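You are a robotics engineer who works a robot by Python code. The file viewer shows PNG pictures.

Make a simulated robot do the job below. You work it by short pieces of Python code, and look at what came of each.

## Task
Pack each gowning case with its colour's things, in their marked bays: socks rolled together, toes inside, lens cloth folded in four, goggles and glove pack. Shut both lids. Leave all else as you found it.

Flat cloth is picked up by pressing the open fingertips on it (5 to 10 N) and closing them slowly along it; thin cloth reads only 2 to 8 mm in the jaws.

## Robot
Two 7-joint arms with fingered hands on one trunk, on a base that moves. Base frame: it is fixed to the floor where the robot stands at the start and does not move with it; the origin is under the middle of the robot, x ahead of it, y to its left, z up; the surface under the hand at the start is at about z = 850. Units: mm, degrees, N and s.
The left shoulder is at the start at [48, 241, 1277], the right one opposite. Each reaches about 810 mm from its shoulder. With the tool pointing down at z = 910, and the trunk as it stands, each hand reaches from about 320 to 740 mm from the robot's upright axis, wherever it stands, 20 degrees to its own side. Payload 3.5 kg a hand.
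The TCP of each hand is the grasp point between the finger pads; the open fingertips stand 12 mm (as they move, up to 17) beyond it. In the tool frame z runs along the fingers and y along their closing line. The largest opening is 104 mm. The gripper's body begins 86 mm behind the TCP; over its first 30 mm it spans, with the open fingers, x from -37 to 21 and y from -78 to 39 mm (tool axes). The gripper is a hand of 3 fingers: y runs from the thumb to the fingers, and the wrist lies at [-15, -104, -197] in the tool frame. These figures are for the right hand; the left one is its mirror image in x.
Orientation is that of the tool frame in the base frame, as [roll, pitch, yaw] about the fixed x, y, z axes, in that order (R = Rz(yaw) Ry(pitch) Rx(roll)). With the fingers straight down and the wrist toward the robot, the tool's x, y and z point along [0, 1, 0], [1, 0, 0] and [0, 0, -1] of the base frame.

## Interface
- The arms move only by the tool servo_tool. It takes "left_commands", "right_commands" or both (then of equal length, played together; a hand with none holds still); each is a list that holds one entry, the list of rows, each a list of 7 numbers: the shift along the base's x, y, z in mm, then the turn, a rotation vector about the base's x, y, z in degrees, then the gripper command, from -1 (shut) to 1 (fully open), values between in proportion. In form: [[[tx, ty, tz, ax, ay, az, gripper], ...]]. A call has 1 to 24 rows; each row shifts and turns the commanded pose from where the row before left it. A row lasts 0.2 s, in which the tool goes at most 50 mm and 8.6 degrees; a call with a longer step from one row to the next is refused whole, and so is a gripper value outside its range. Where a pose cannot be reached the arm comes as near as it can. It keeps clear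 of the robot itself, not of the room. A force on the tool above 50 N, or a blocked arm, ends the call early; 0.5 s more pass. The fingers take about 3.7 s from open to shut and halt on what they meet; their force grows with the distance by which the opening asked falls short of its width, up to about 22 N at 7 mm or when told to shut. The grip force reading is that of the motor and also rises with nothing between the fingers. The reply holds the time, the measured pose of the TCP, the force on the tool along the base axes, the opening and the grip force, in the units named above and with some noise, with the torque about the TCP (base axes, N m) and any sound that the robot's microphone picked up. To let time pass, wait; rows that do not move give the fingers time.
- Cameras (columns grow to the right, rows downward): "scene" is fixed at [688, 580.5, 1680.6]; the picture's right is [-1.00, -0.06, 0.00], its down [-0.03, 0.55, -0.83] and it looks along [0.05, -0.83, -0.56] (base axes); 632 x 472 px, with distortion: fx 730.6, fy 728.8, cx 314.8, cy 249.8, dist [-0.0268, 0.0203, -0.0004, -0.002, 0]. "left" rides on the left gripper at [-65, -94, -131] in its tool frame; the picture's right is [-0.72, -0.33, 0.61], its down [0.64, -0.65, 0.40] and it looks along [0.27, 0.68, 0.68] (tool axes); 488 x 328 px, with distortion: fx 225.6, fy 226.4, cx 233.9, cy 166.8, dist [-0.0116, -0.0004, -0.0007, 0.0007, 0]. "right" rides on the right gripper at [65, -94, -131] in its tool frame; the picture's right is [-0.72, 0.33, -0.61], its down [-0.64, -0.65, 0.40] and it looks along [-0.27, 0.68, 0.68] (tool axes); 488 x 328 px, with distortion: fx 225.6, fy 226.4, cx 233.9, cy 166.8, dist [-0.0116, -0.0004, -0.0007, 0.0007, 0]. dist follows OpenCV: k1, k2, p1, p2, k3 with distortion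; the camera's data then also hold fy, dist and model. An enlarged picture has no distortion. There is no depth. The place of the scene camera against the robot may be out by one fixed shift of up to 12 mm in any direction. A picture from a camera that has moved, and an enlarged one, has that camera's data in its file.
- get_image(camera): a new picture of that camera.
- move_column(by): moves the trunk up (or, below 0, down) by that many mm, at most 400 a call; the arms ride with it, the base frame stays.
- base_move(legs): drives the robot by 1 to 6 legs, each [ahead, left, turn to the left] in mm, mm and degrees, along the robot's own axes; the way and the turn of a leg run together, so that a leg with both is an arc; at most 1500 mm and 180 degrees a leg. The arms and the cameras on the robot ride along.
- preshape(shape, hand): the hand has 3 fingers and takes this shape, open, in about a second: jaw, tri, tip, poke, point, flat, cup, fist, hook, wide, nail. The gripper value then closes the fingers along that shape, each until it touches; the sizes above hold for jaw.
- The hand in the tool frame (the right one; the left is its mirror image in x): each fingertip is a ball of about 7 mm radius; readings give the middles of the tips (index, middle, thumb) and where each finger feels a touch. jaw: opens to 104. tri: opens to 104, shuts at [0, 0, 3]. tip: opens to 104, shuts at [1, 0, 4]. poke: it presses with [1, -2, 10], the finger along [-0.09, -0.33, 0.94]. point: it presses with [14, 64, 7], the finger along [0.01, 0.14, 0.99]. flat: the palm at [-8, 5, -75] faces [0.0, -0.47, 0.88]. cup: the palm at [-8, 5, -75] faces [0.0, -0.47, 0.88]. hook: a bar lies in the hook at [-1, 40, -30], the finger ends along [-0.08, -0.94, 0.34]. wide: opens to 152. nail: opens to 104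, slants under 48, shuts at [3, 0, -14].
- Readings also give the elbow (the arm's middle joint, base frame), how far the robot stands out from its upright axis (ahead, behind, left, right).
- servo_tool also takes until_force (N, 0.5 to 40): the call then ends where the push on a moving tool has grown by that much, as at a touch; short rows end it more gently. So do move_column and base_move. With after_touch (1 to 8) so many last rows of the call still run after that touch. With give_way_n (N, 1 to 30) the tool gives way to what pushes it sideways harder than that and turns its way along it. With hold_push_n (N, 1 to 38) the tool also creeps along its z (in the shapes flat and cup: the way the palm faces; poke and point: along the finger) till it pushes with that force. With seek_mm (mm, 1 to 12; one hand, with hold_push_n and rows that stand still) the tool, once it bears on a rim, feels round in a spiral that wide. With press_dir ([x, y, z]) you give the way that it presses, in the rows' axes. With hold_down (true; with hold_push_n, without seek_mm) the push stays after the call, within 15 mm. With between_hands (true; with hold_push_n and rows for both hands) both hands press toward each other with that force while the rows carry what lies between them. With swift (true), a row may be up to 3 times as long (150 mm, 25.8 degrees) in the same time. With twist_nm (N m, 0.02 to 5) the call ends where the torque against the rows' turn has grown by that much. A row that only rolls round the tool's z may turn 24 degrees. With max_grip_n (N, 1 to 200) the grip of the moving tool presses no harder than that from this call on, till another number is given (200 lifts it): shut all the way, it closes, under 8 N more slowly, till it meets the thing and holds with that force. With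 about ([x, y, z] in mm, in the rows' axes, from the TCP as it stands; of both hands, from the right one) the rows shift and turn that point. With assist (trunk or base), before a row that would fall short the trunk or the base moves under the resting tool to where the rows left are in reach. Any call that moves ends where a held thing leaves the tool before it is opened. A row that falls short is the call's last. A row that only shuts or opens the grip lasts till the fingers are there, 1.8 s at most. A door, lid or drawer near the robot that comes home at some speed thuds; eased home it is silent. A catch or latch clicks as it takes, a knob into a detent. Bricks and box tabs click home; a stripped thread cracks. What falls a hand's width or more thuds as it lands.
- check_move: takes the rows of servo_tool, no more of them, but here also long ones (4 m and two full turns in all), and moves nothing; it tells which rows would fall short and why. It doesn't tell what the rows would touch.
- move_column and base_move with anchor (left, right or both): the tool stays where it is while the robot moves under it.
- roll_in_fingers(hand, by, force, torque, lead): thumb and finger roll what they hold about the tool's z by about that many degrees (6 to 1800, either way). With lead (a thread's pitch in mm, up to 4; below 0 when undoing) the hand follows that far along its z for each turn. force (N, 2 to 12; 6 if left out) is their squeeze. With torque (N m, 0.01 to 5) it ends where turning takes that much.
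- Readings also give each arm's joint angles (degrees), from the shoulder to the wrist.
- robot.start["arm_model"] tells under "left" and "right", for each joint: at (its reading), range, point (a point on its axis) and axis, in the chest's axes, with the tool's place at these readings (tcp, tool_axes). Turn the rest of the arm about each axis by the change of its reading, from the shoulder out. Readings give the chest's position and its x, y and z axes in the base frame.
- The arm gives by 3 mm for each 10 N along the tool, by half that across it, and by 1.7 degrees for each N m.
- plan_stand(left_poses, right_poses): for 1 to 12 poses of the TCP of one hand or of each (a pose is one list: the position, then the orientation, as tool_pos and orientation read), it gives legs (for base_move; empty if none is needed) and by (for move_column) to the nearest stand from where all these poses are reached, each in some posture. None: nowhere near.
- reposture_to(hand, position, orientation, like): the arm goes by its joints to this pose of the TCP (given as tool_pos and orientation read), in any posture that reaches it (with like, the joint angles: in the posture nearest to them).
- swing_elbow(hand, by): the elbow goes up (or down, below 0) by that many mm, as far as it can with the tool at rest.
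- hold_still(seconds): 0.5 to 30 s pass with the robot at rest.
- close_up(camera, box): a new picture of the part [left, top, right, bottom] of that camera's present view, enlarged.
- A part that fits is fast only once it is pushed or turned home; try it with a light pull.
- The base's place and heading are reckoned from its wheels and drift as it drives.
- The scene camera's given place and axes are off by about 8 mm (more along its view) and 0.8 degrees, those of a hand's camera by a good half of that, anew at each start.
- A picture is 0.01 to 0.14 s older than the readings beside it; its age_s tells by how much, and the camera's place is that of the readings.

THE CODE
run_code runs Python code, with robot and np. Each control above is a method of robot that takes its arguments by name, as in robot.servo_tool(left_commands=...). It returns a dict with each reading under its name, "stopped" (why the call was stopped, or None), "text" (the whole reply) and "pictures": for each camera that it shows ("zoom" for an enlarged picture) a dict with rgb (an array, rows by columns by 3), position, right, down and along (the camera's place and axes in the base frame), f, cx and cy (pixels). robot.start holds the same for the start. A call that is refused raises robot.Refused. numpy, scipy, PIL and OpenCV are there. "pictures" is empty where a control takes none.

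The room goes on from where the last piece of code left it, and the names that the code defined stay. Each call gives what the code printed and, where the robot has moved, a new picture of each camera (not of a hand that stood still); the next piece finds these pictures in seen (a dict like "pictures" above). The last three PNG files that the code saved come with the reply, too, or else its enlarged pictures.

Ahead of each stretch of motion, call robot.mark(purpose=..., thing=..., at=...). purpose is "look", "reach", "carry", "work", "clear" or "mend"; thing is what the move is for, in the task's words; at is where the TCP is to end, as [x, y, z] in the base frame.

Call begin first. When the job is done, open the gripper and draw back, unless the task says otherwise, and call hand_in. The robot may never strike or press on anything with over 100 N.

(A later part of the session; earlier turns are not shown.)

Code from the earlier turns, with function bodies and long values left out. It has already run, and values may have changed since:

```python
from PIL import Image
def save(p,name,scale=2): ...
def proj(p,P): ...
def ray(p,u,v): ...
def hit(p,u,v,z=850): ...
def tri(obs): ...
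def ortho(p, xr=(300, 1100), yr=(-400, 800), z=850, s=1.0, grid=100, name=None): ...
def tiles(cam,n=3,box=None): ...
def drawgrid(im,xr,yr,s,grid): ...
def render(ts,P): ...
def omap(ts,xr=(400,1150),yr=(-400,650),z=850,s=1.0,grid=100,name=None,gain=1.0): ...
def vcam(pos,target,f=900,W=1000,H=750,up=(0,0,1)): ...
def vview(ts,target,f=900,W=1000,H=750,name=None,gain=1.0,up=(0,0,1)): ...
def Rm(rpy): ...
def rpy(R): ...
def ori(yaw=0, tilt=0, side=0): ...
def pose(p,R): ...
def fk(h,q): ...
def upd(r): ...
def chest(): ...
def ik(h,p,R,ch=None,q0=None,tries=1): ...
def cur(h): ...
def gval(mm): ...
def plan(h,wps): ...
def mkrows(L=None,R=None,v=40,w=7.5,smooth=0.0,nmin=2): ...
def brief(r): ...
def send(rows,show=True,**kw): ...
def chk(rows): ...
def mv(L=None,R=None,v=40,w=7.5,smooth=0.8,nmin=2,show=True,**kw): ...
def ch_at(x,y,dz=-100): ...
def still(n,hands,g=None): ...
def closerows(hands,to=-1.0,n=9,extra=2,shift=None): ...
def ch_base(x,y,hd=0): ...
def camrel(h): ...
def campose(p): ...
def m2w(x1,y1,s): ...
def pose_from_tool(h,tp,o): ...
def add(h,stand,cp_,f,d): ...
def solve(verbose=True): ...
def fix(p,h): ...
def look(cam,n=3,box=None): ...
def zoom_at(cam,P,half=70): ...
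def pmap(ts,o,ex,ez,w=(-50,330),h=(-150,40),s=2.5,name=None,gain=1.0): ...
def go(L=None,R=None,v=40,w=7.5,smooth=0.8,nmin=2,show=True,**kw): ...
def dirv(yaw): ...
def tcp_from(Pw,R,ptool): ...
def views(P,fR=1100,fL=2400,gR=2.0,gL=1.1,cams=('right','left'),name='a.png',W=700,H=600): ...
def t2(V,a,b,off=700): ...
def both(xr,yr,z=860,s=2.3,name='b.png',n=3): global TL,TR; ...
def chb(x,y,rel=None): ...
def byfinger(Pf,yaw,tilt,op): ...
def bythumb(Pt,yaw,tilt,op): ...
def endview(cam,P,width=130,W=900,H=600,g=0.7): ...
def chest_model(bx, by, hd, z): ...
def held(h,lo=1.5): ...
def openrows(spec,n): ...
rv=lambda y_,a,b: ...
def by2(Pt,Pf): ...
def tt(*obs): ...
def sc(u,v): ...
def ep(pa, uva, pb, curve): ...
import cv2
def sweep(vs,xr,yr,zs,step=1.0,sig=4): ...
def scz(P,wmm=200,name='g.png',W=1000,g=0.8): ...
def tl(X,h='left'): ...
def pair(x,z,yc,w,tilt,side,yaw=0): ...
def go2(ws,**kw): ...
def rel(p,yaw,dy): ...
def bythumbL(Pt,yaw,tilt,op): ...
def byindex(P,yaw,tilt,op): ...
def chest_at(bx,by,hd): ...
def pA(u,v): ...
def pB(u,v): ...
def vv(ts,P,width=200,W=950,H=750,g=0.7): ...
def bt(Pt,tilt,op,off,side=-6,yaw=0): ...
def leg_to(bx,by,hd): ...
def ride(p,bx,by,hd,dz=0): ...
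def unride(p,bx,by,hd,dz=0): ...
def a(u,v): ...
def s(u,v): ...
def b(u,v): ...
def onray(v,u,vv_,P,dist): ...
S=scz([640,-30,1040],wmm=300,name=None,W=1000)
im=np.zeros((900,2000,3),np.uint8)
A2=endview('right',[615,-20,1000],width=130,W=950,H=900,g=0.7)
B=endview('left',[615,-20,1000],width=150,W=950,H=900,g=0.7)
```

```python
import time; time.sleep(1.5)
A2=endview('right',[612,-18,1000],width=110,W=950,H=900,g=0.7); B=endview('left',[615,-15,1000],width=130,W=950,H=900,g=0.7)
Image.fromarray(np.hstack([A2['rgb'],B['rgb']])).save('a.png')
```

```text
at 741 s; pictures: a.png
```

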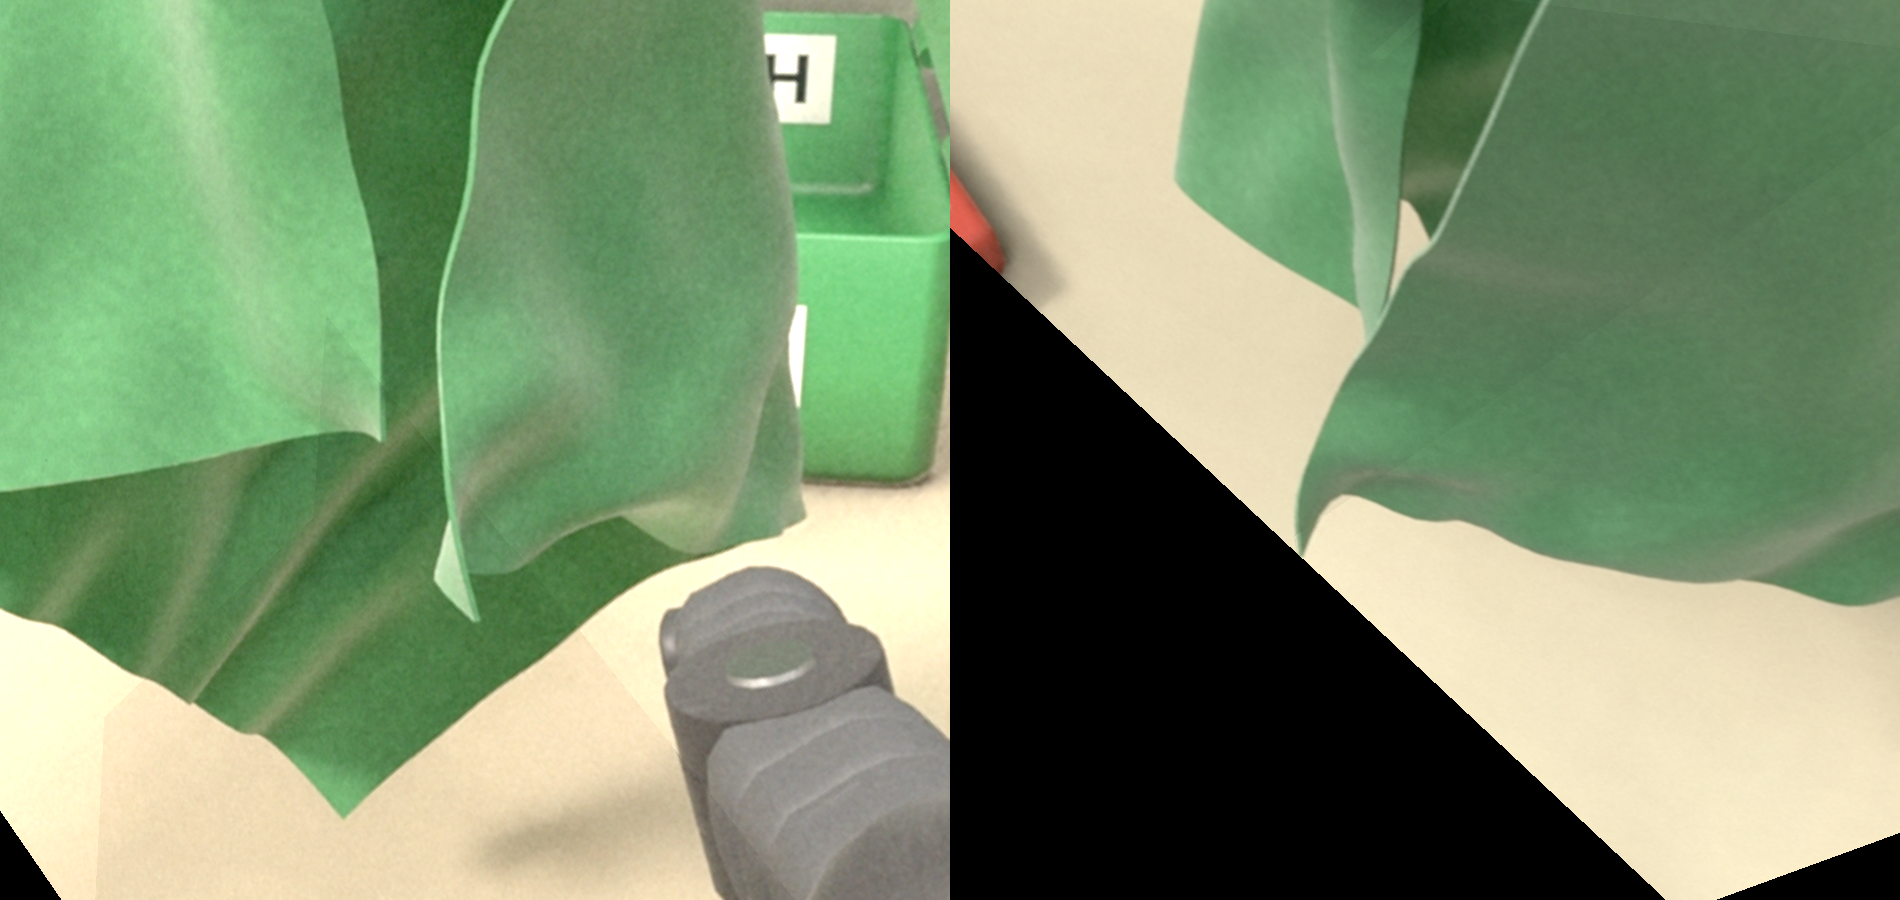

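```python
def a(u,v): return (A2,u,v)
def b(u,v): return (B,u-950,v)
print('c1',tt(a(477,622),b(1302,558)))
print('c3',tt(a(381,441),b(1370,345)))
bc=[(1302-950,558),(1325-950,510),(1345-950,495),(1420-950,520),(1470-950,522),(1545-950,558),(1700-950,582)]
for uv in [(436,578),(500,572),(560,537),(620,517)]: print(uv,ep(A2,uv,B,bc))
ec=[(1302-950,558),(1297-950,495),(1325-950,410),(1370-950,340),(1410-950,268),(1437-950,240),(1548-950,0)]
for uv in [(448,500),(442,400),(440,300),(468,200)]: print(uv,ep(A2,uv,B,ec))
```

```text
c1 ([594.3, -18.9, 988.8], array([2., 2.]))
c3 ([614.7, -2.6, 1001.5], array([4.5, 4.5]))
(436, 578) (array([596.9, -15.7, 991.5]), np.float64(0.0))
(500, 572) (array([621.5, -19.8, 978.3]), np.float64(0.04))
(560, 537) (array([624.3, -27.1, 982.3]), np.float64(0.03))
(620, 517) (array([632. , -34.1, 981.5]), np.float64(0.01))
(448, 500) (array([ 594.7,  -17.5, 1002.6]), np.float64(0.04))
(442, 400) (array([ 596.8,  -16.5, 1013.4]), np.float64(0.04))
(440, 300) (array([ 599.9,  -16. , 1023.4]), np.float64(0.05))
(468, 200) (array([ 601.3,  -18.8, 1034.1]), np.float64(0.02))
at 741 s; pictures: none, as the robot has not moved
```

```python
Rr=ori(-76,0,78); zr=Rr.apply([0,0,1]); yr=Rr.apply([0,1,0])
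Pp=np.array([609,-20,999.])+3*yr
robot.mark(purpose="mend",thing="green lens cloth",at=Pp.round().tolist())
r=go(R=[(Pp-42*zr+[0,3,0],Rr,20),(Pp,Rr,18)],v=16)
A2=endview('right',Pp,width=110,W=950,H=900,g=0.7); B=endview('left',Pp,width=130,W=950,H=900,g=0.7)
Image.fromarray(np.hstack([A2['rgb'],B['rgb']])).save('a.png')
```

```text
t=743.5 stop=None
  L p=[664.7, -10.1, 1199.9] o=[-148.5, -53.8, 51.7] F=[1.7, -2.8, 0.2] open=2.5 gf=16.1 q=[124, -3, -107, 60, 70, -100, 14]
  R p=[610.6, -23.5, 998.6] o=[-179.5, -78.0, 13.6] F=[-5.5, 2.0, -0.1] open=19.1 gf=0.1 q=[50, -17, -77, 72, -43, -105, 166] | right joints allow a turn about the tool's z of: [10.0, -240.0] | robot x, y, heading: [71.5, -119.2, -0.5] | chest position: [117.5, -118.6, 1207.0]
at 744 s; pictures: scene, right, a.png
```

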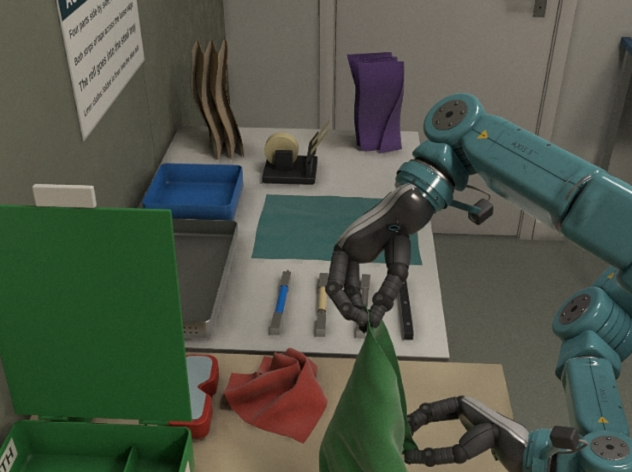

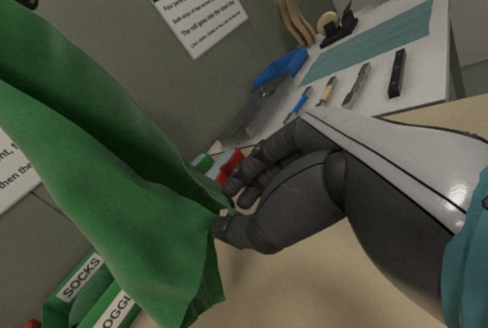

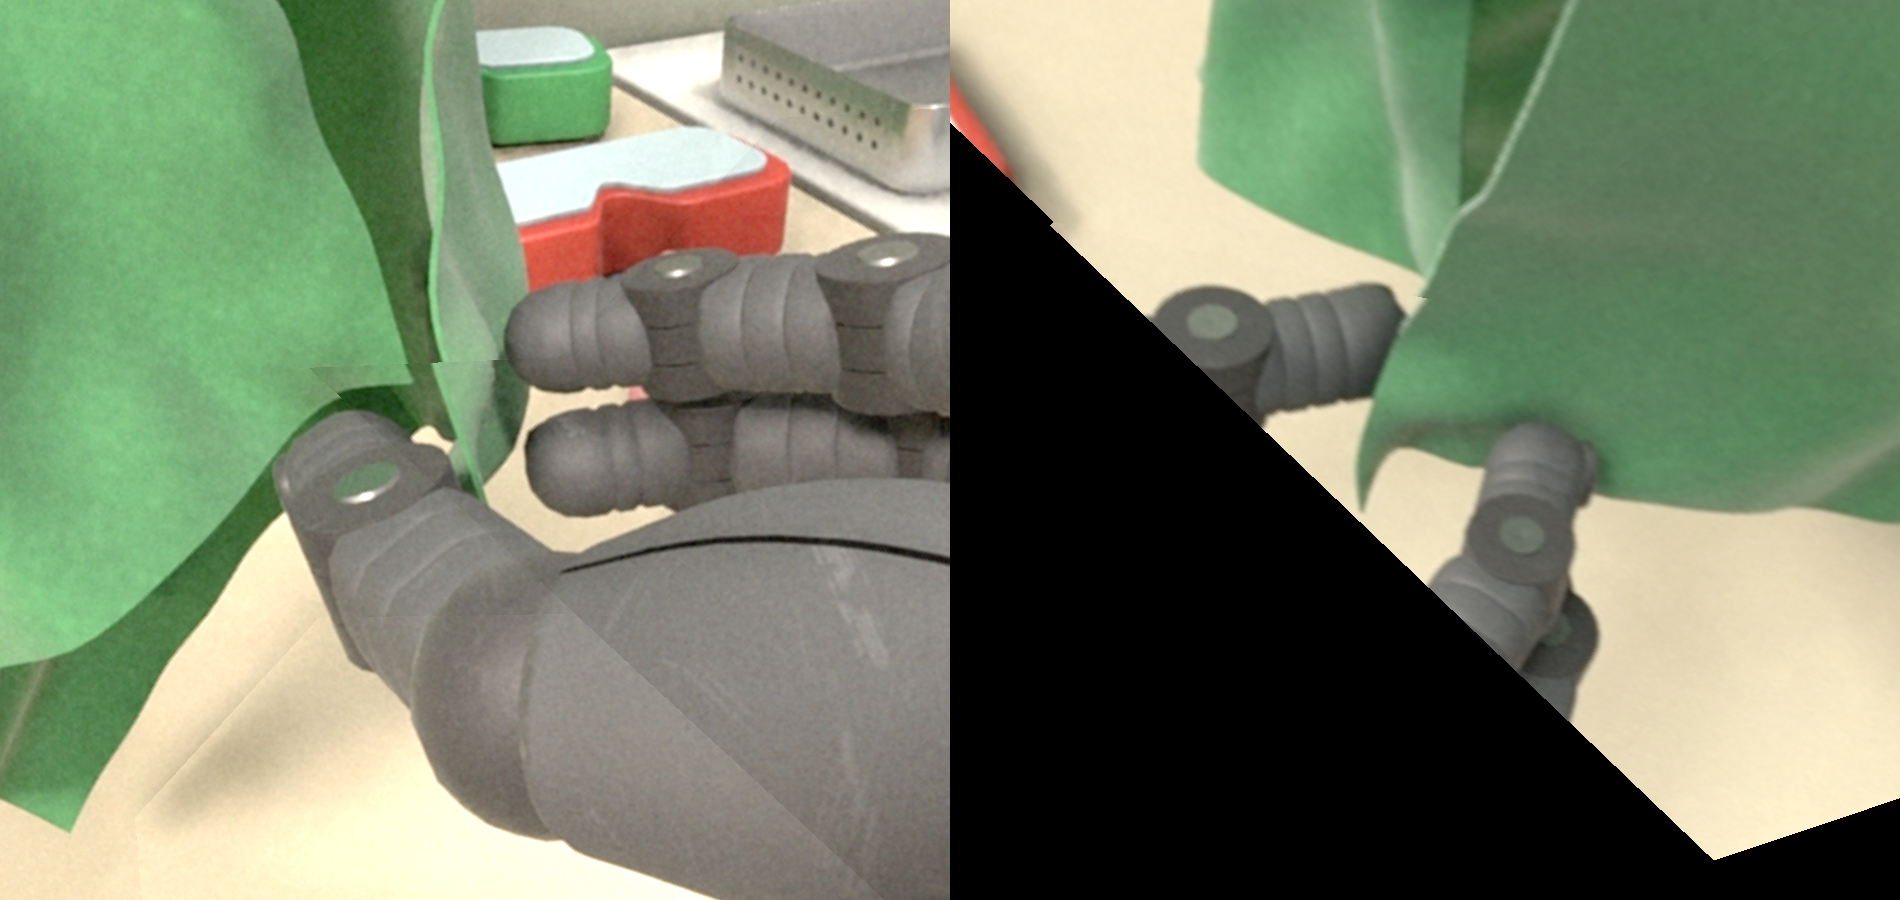

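```python
r=send(closerows(['right'],to=-1.0,n=3,extra=2,shift={'right':[0,2,0]}),max_grip_n=16); held('right',0.5)
robot.mark(purpose="work",thing="green lens cloth",at=[540,-211,1150])
r=go(L=[([640,0,1175],ori(-6,-8,25),None),([590,-10,1160],ori(0,-5,0),None),([540,-10,1150],ori(0,-5,-3),None)],
     R=[([600,-110,1030],ori(-45,0,62),None),([580,-190,1100],ori(-10,0,28),None),([540,-210,1150],ori(0,-5,3),None)],v=30)
S=scz([540,-110,1040],wmm=420,name='a.png',W=1100)
```

```text
t=747.8 stop=None
  L p=[664.8, -10.1, 1199.9] o=[-148.5, -53.8, 51.7] F=[1.4, -2.5, 1.1] open=2.5 gf=15.5 q=[125, -3, -107, 60, 70, -100, 13]
  R p=[610.2, -21.3, 998.6] o=[-179.0, -77.9, 13.2] F=[-5.8, 0.8, -0.3] open=7.2 gf=16.1 q=[52, -17, -78, 72, -41, -106, 167] | left_mean force: [1.8, -2.71, 0.75] | right_mean force: [-5.83, 0.89, -0.26] | right joints allow a turn about the tool's z of: [10.0, -240.0] | robot x, y, heading: [71.5, -119.2, -0.5] | chest position: [117.7, -118.6, 1206.2]
t=751.6 stop=None
  L p=[540.8, -9.6, 1149.6] o=[-175.0, 2.9, 90.1] F=[1.1, -1.5, -0.4] open=2.5 gf=16.2 q=[119, 37, -85, 114, 82, -89, 78]
  R p=[539.3, -210.3, 1150.3] o=[-175.1, -2.8, 89.9] F=[0.4, 0.2, -1.1] open=4.6 gf=15.7 q=[102, 29, -65, 112, 71, -105, 76] | left joints allow a turn about the tool's z of: [160.0, -130.0] | right joints allow a turn about the tool's z of: [120.0, -150.0] | robot x, y, heading: [71.5, -119.2, -0.5] | chest position: [117.9, -118.7, 1206.0]
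at 752 s; pictures: scene, right, left, a.png
```

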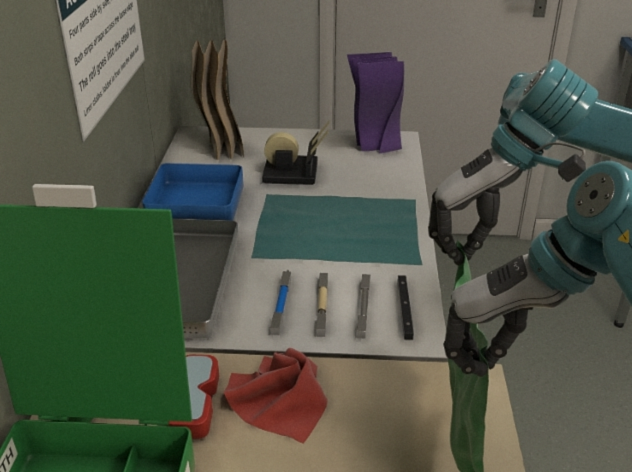

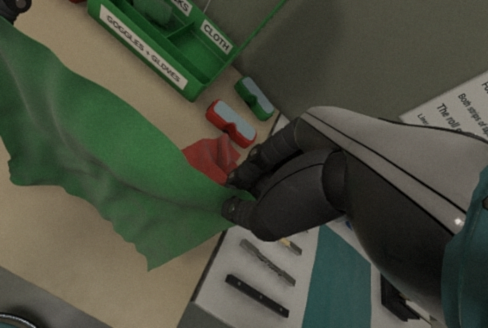

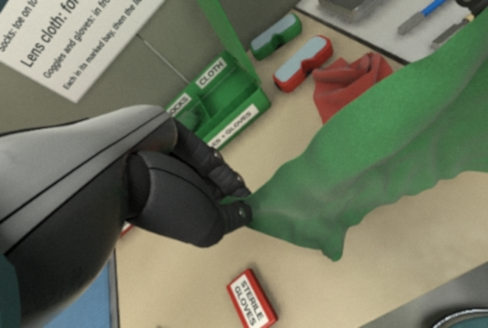

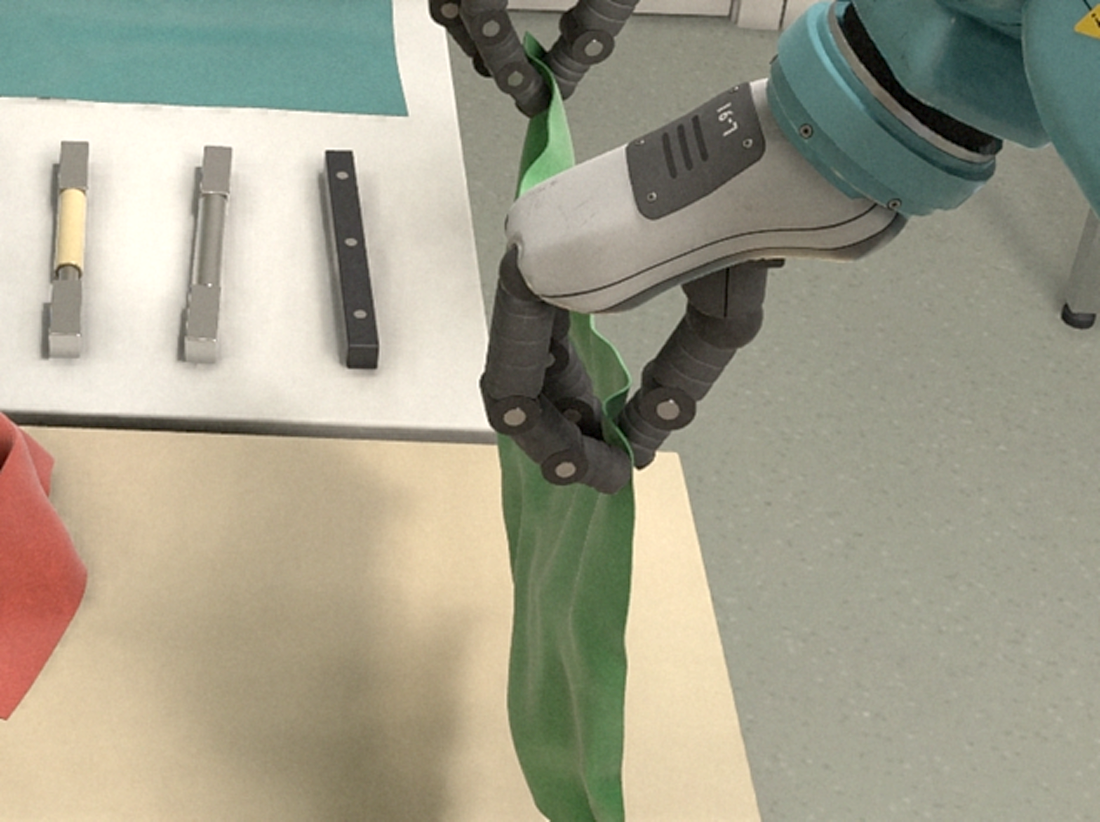

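```python
def vmap(ts,x,yr,zr,s=2.4,gain=1.0):
    ys=np.arange(yr[1],yr[0],-1/s); zs=np.arange(zr[1],zr[0],-1/s); Y,Zz=np.meshgrid(ys,zs)
    im=np.clip(render(ts,np.stack([np.full_like(Y,x),Y,Zz],-1))*gain,0,255).astype(np.uint8); im=np.ascontiguousarray(im)
    for y in range(int(np.ceil(yr[0]/50))*50,int(yr[1]),50):
        u=int((yr[1]-y)*s); cv2.line(im,(u,0),(u,im.shape[0]),(200,200,0),1); cv2.putText(im,str(y),(u+2,12),0,0.45,(255,255,255),1)
    for z in range(int(np.ceil(zr[0]/50))*50,int(zr[1]),50):
        v=int((zr[1]-z)*s); cv2.line(im,(0,v),(im.shape[1],v),(200,200,0),1); cv2.putText(im,str(z),(2,v-2),0,0.45,(255,255,255),1)
    return im
TL=look('left',3); TR=look('right',3)
Image.fromarray(np.hstack([vmap(TL,540,(-280,60),(880,1200)),vmap(TR,540,(-280,60),(880,1200),gain=1.7)])).save('b.png')
```

```text
at 756 s; pictures: b.png
```

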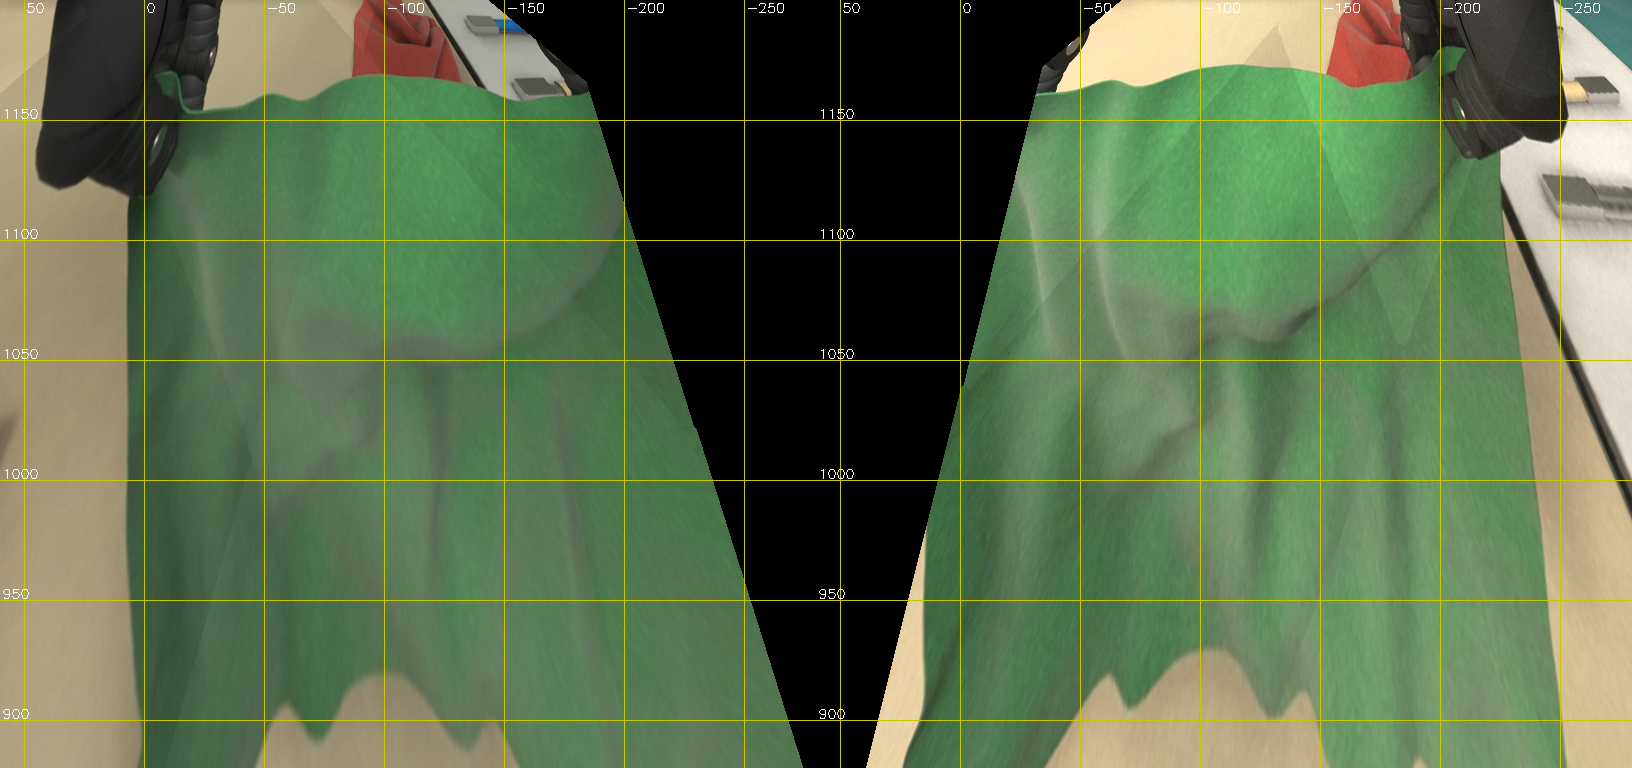

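```python
w=206
robot.mark(purpose="work",thing="green lens cloth",at=[692,-213,900])
r=go2([(460,1125,-110,w,-16,3),(402,1090,-110,w,-22,3),(402,1025,-110,w,-22,3)],v=30); held('left',0.5); held('right',0.5)
r=go2([(450,965,-110,w,-20,3),(520,920,-110,w,-15,3),(610,902,-110,w,-8,3),(690,900,-110,w,0,3)],v=22); held('left',0.5); held('right',0.5)
both((400,760),(-300,80),z=852,s=2.4)
S=scz([570,-150,860],wmm=380,name='g.png',W=1100)
```

```text
t=758.6 stop=None
  L p=[401.7, -6.8, 1025.6] o=[-158.0, 2.8, 91.4] F=[1.7, -0.7, -0.1] open=2.5 gf=16.2 q=[108, 41, -91, 137, 85, -87, 98]
  R p=[402.3, -212.5, 1024.8] o=[-158.2, -3.0, 88.8] F=[0.4, -1.1, 0.0] open=4.6 gf=16.6 q=[97, 36, -80, 135, 81, -96, 99] | left joints allow a turn about the tool's z of: [250.0, -130.0] | right joints allow a turn about the tool's z of: [130.0, -250.0] | robot x, y, heading: [71.4, -119.2, -0.5] | chest position: [117.8, -118.4, 1206.3]
t=762.6 stop=None
  L p=[690.5, -7.8, 900.2] o=[180.0, 2.8, 89.7] F=[0.0, -2.5, -0.6] open=2.5 gf=16.6 q=[92, 26, -102, 83, 51, -56, 74]
  R p=[689.9, -212.8, 900.5] o=[-179.9, -3.0, 90.2] F=[-0.7, 0.7, -0.1] open=4.6 gf=16.3 q=[84, 23, -91, 81, 46, -62, 69] | left joints allow a turn about the tool's z of: [40.0, -80.0] | right joints allow a turn about the tool's z of: [80.0, -90.0] | robot x, y, heading: [71.5, -119.2, -0.5] | chest position: [117.8, -118.7, 1206.2]
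at 764 s; pictures: scene, right, left, b.png, g.png
```

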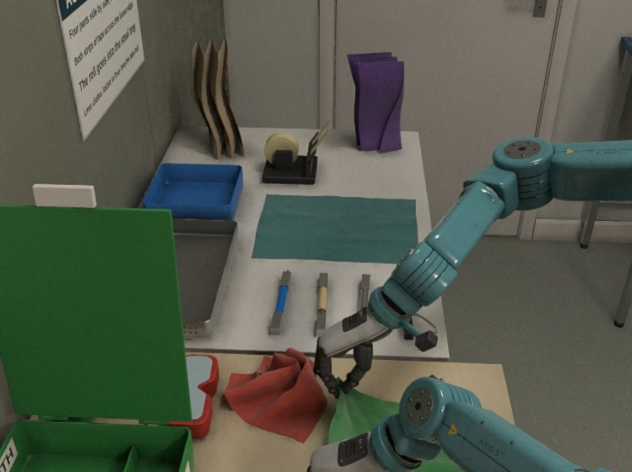

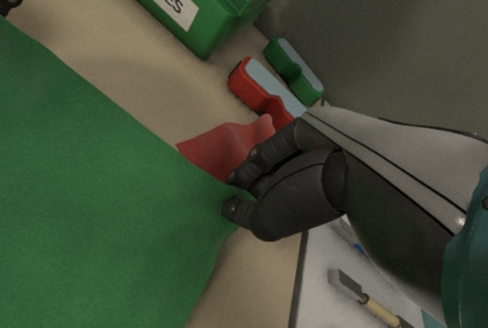

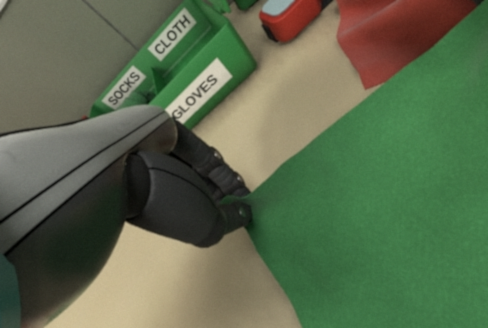

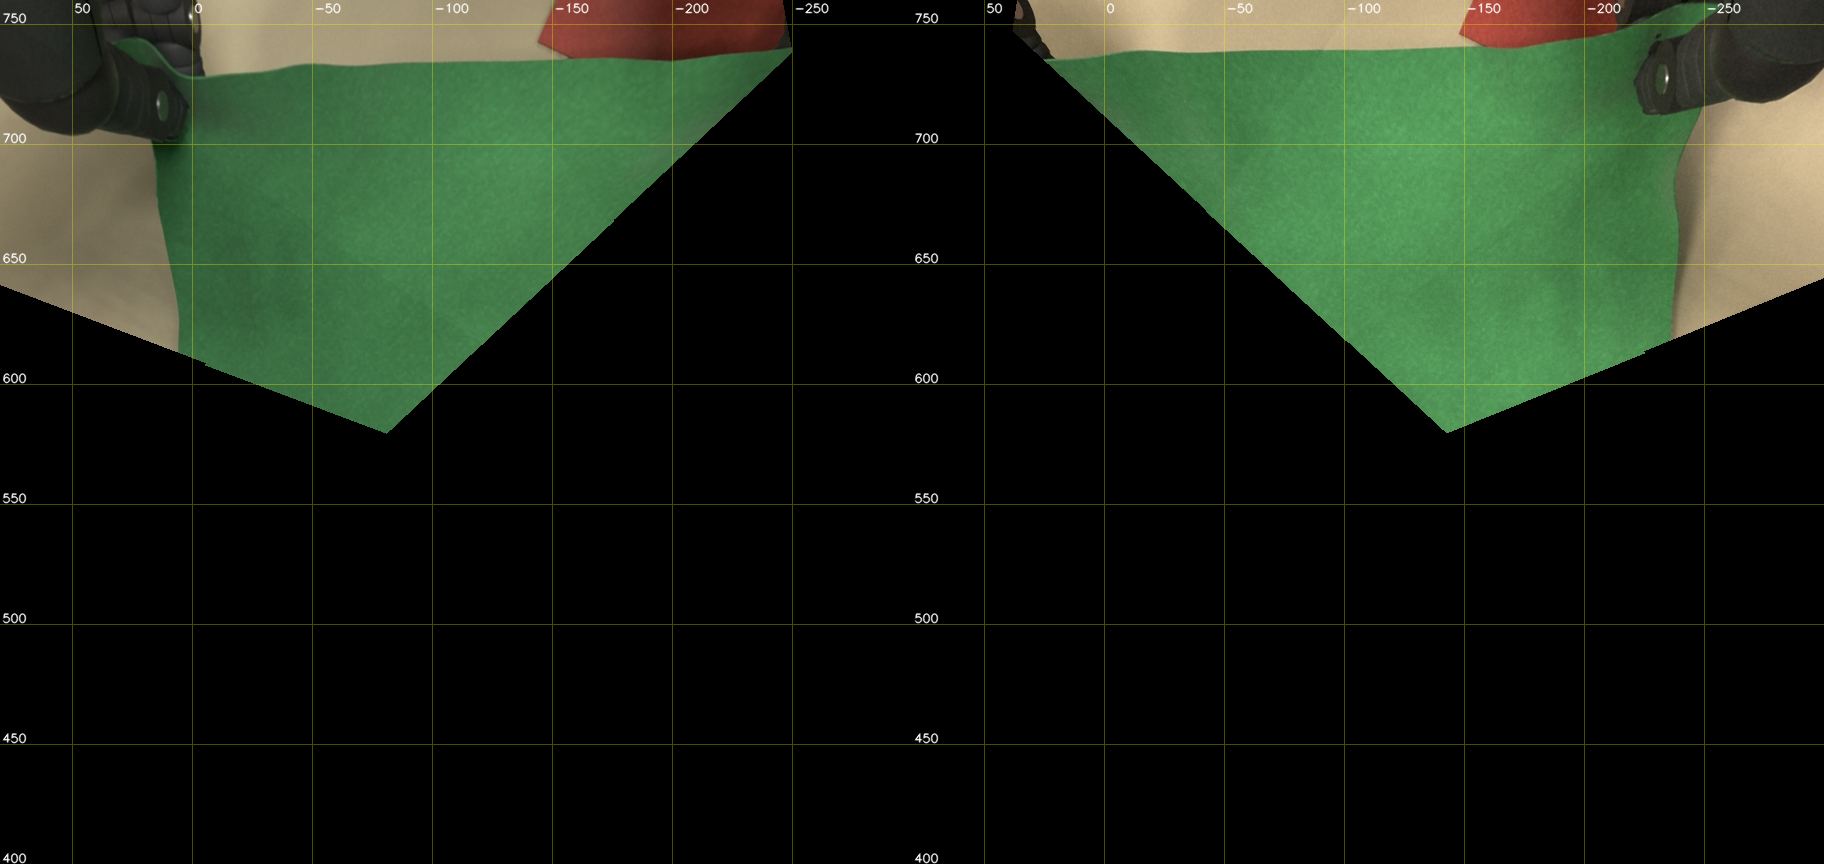

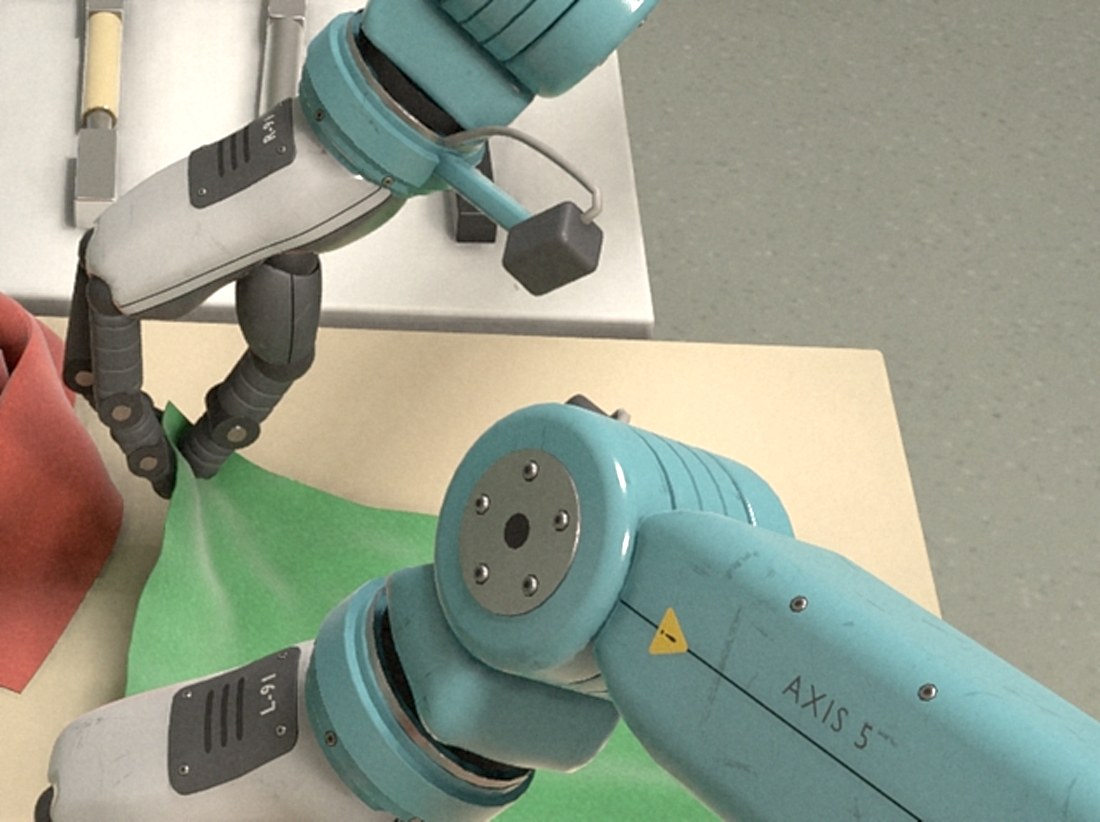

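```python
robot.mark(purpose="work",thing="green lens cloth",at=[492,-213,870])
r=go2([(650,940,-110,w,6,3),(590,955,-110,w,14,3),(545,940,-110,w,22,3)],v=22); held('left',0.5); held('right',0.5)
both((410,650),(-290,70),z=852,s=2.6)
```

```text
t=766.0 stop=None
  L p=[544.7, -6.8, 939.4] o=[158.0, 3.1, 89.1] F=[0.3, -1.4, -1.4] open=2.4 gf=15.8 q=[88, 39, -109, 133, 8, -88, 107]
  R p=[545.0, -212.7, 939.1] o=[157.9, -2.6, 90.9] F=[-1.0, 1.6, 0.5] open=4.3 gf=16.1 q=[80, 35, -100, 130, 7, -91, 100] | left joints allow a turn about the tool's z of: [80.0, -70.0] | right joints allow a turn about the tool's z of: [30.0, -90.0] | robot x, y, heading: [71.5, -119.2, -0.5] | chest position: [117.8, -118.5, 1206.2]
at 767 s; pictures: scene, right, left, b.png
```

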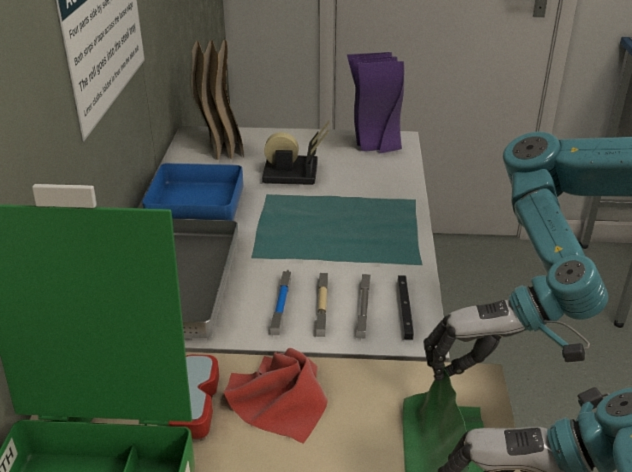

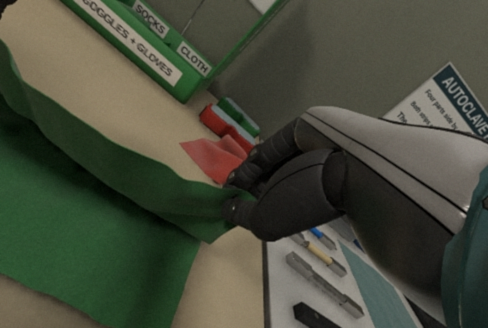

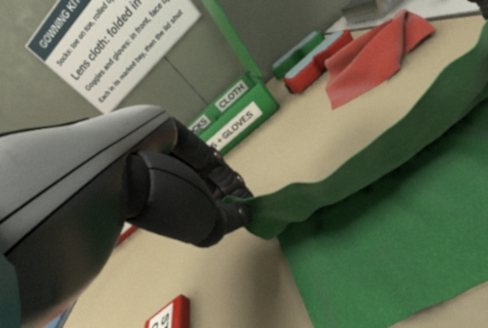

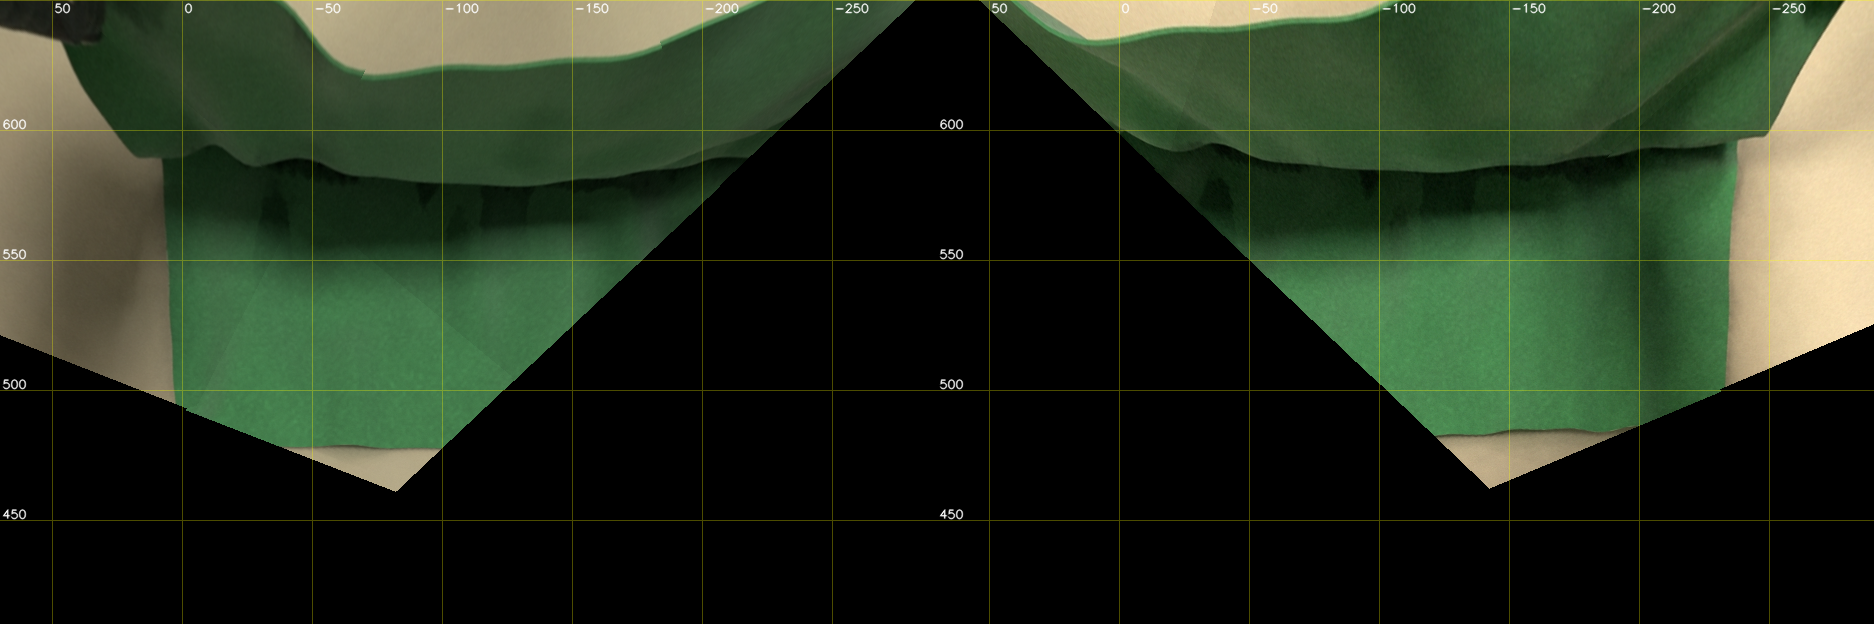

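```python
r=go(L=[([512,-12,905],ori(0,30,-3),None),([498,-12,882],ori(0,35,-3),None),([499,-12,870],ori(0,35,-3),None)],
     R=[([518,-218,905],ori(0,30,3),None),([505,-218,882],ori(0,35,3),None),([506,-218,870],ori(0,35,3),None)],v=16)
both((440,660),(-290,70),z=855,s=2.6)
```

```text
t=772.6 stop=None
  L p=[498.4, -11.7, 870.4] o=[145.1, 2.0, 88.4] F=[-1.1, -2.0, -1.0] open=2.4 gf=16.0 q=[68, 34, -117, 128, -26, -99, 111]
  R p=[505.7, -217.8, 870.1] o=[145.1, -2.5, 92.0] F=[-2.0, 2.0, -0.9] open=4.3 gf=15.5 q=[68, 32, -116, 126, -25, -97, 111] | left joints allow a turn about the tool's z of: [110.0, -90.0] | right joints allow a turn about the tool's z of: [90.0, -110.0] | robot x, y, heading: [71.5, -119.2, -0.5] | chest position: [117.5, -118.6, 1206.6]
at 774 s; pictures: scene, right, left, b.png
```

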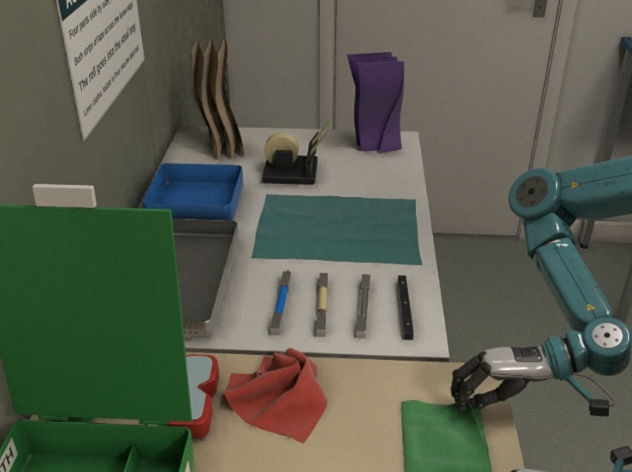

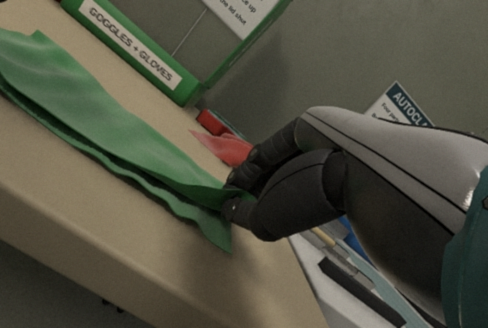

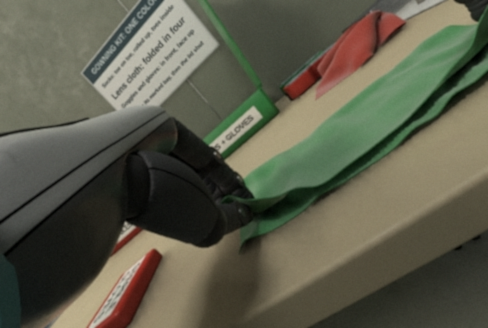

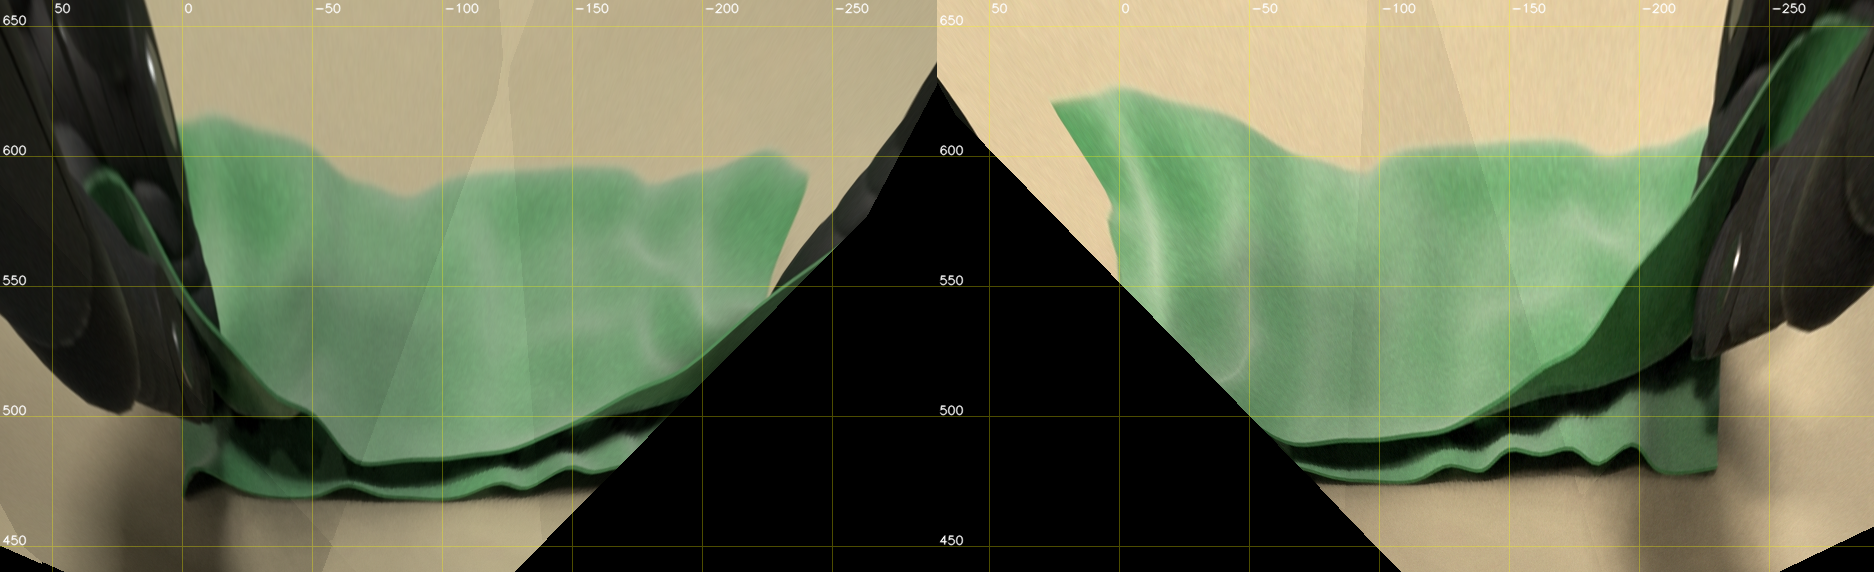

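```python
pl=cur('left')[0]; pr=cur('right')[0]
robot.mark(purpose="clear",thing="green lens cloth",at=[480,-222,892])
r=go(L=rel(pl,0,4),R=rel(pr,0,-4),v=10,w=6)
both((440,660),(-290,70),z=855,s=2.6)
S=scz([530,-180,860],wmm=220,name='g.png',W=1100)
```

```text
t=775.9 stop=None
  L p=[477.5, -8.4, 893.7] o=[175.8, 0.4, 89.9] F=[0.4, -0.8, -0.7] open=27.0 gf=0.1 q=[77, 38, -98, 135, 22, -92, 99]
  R p=[484.7, -222.1, 894.8] o=[175.7, -0.1, 89.9] F=[-0.1, 0.5, -0.2] open=26.6 gf=0.0 q=[76, 36, -97, 132, 23, -93, 97] | left joints allow a turn about the tool's z of: [70.0, -70.0] | right joints allow a turn about the tool's z of: [70.0, -70.0] | robot x, y, heading: [71.5, -119.2, -0.5] | chest position: [117.6, -118.6, 1206.4]
at 776 s; pictures: scene, right, left, b.png, g.png
```

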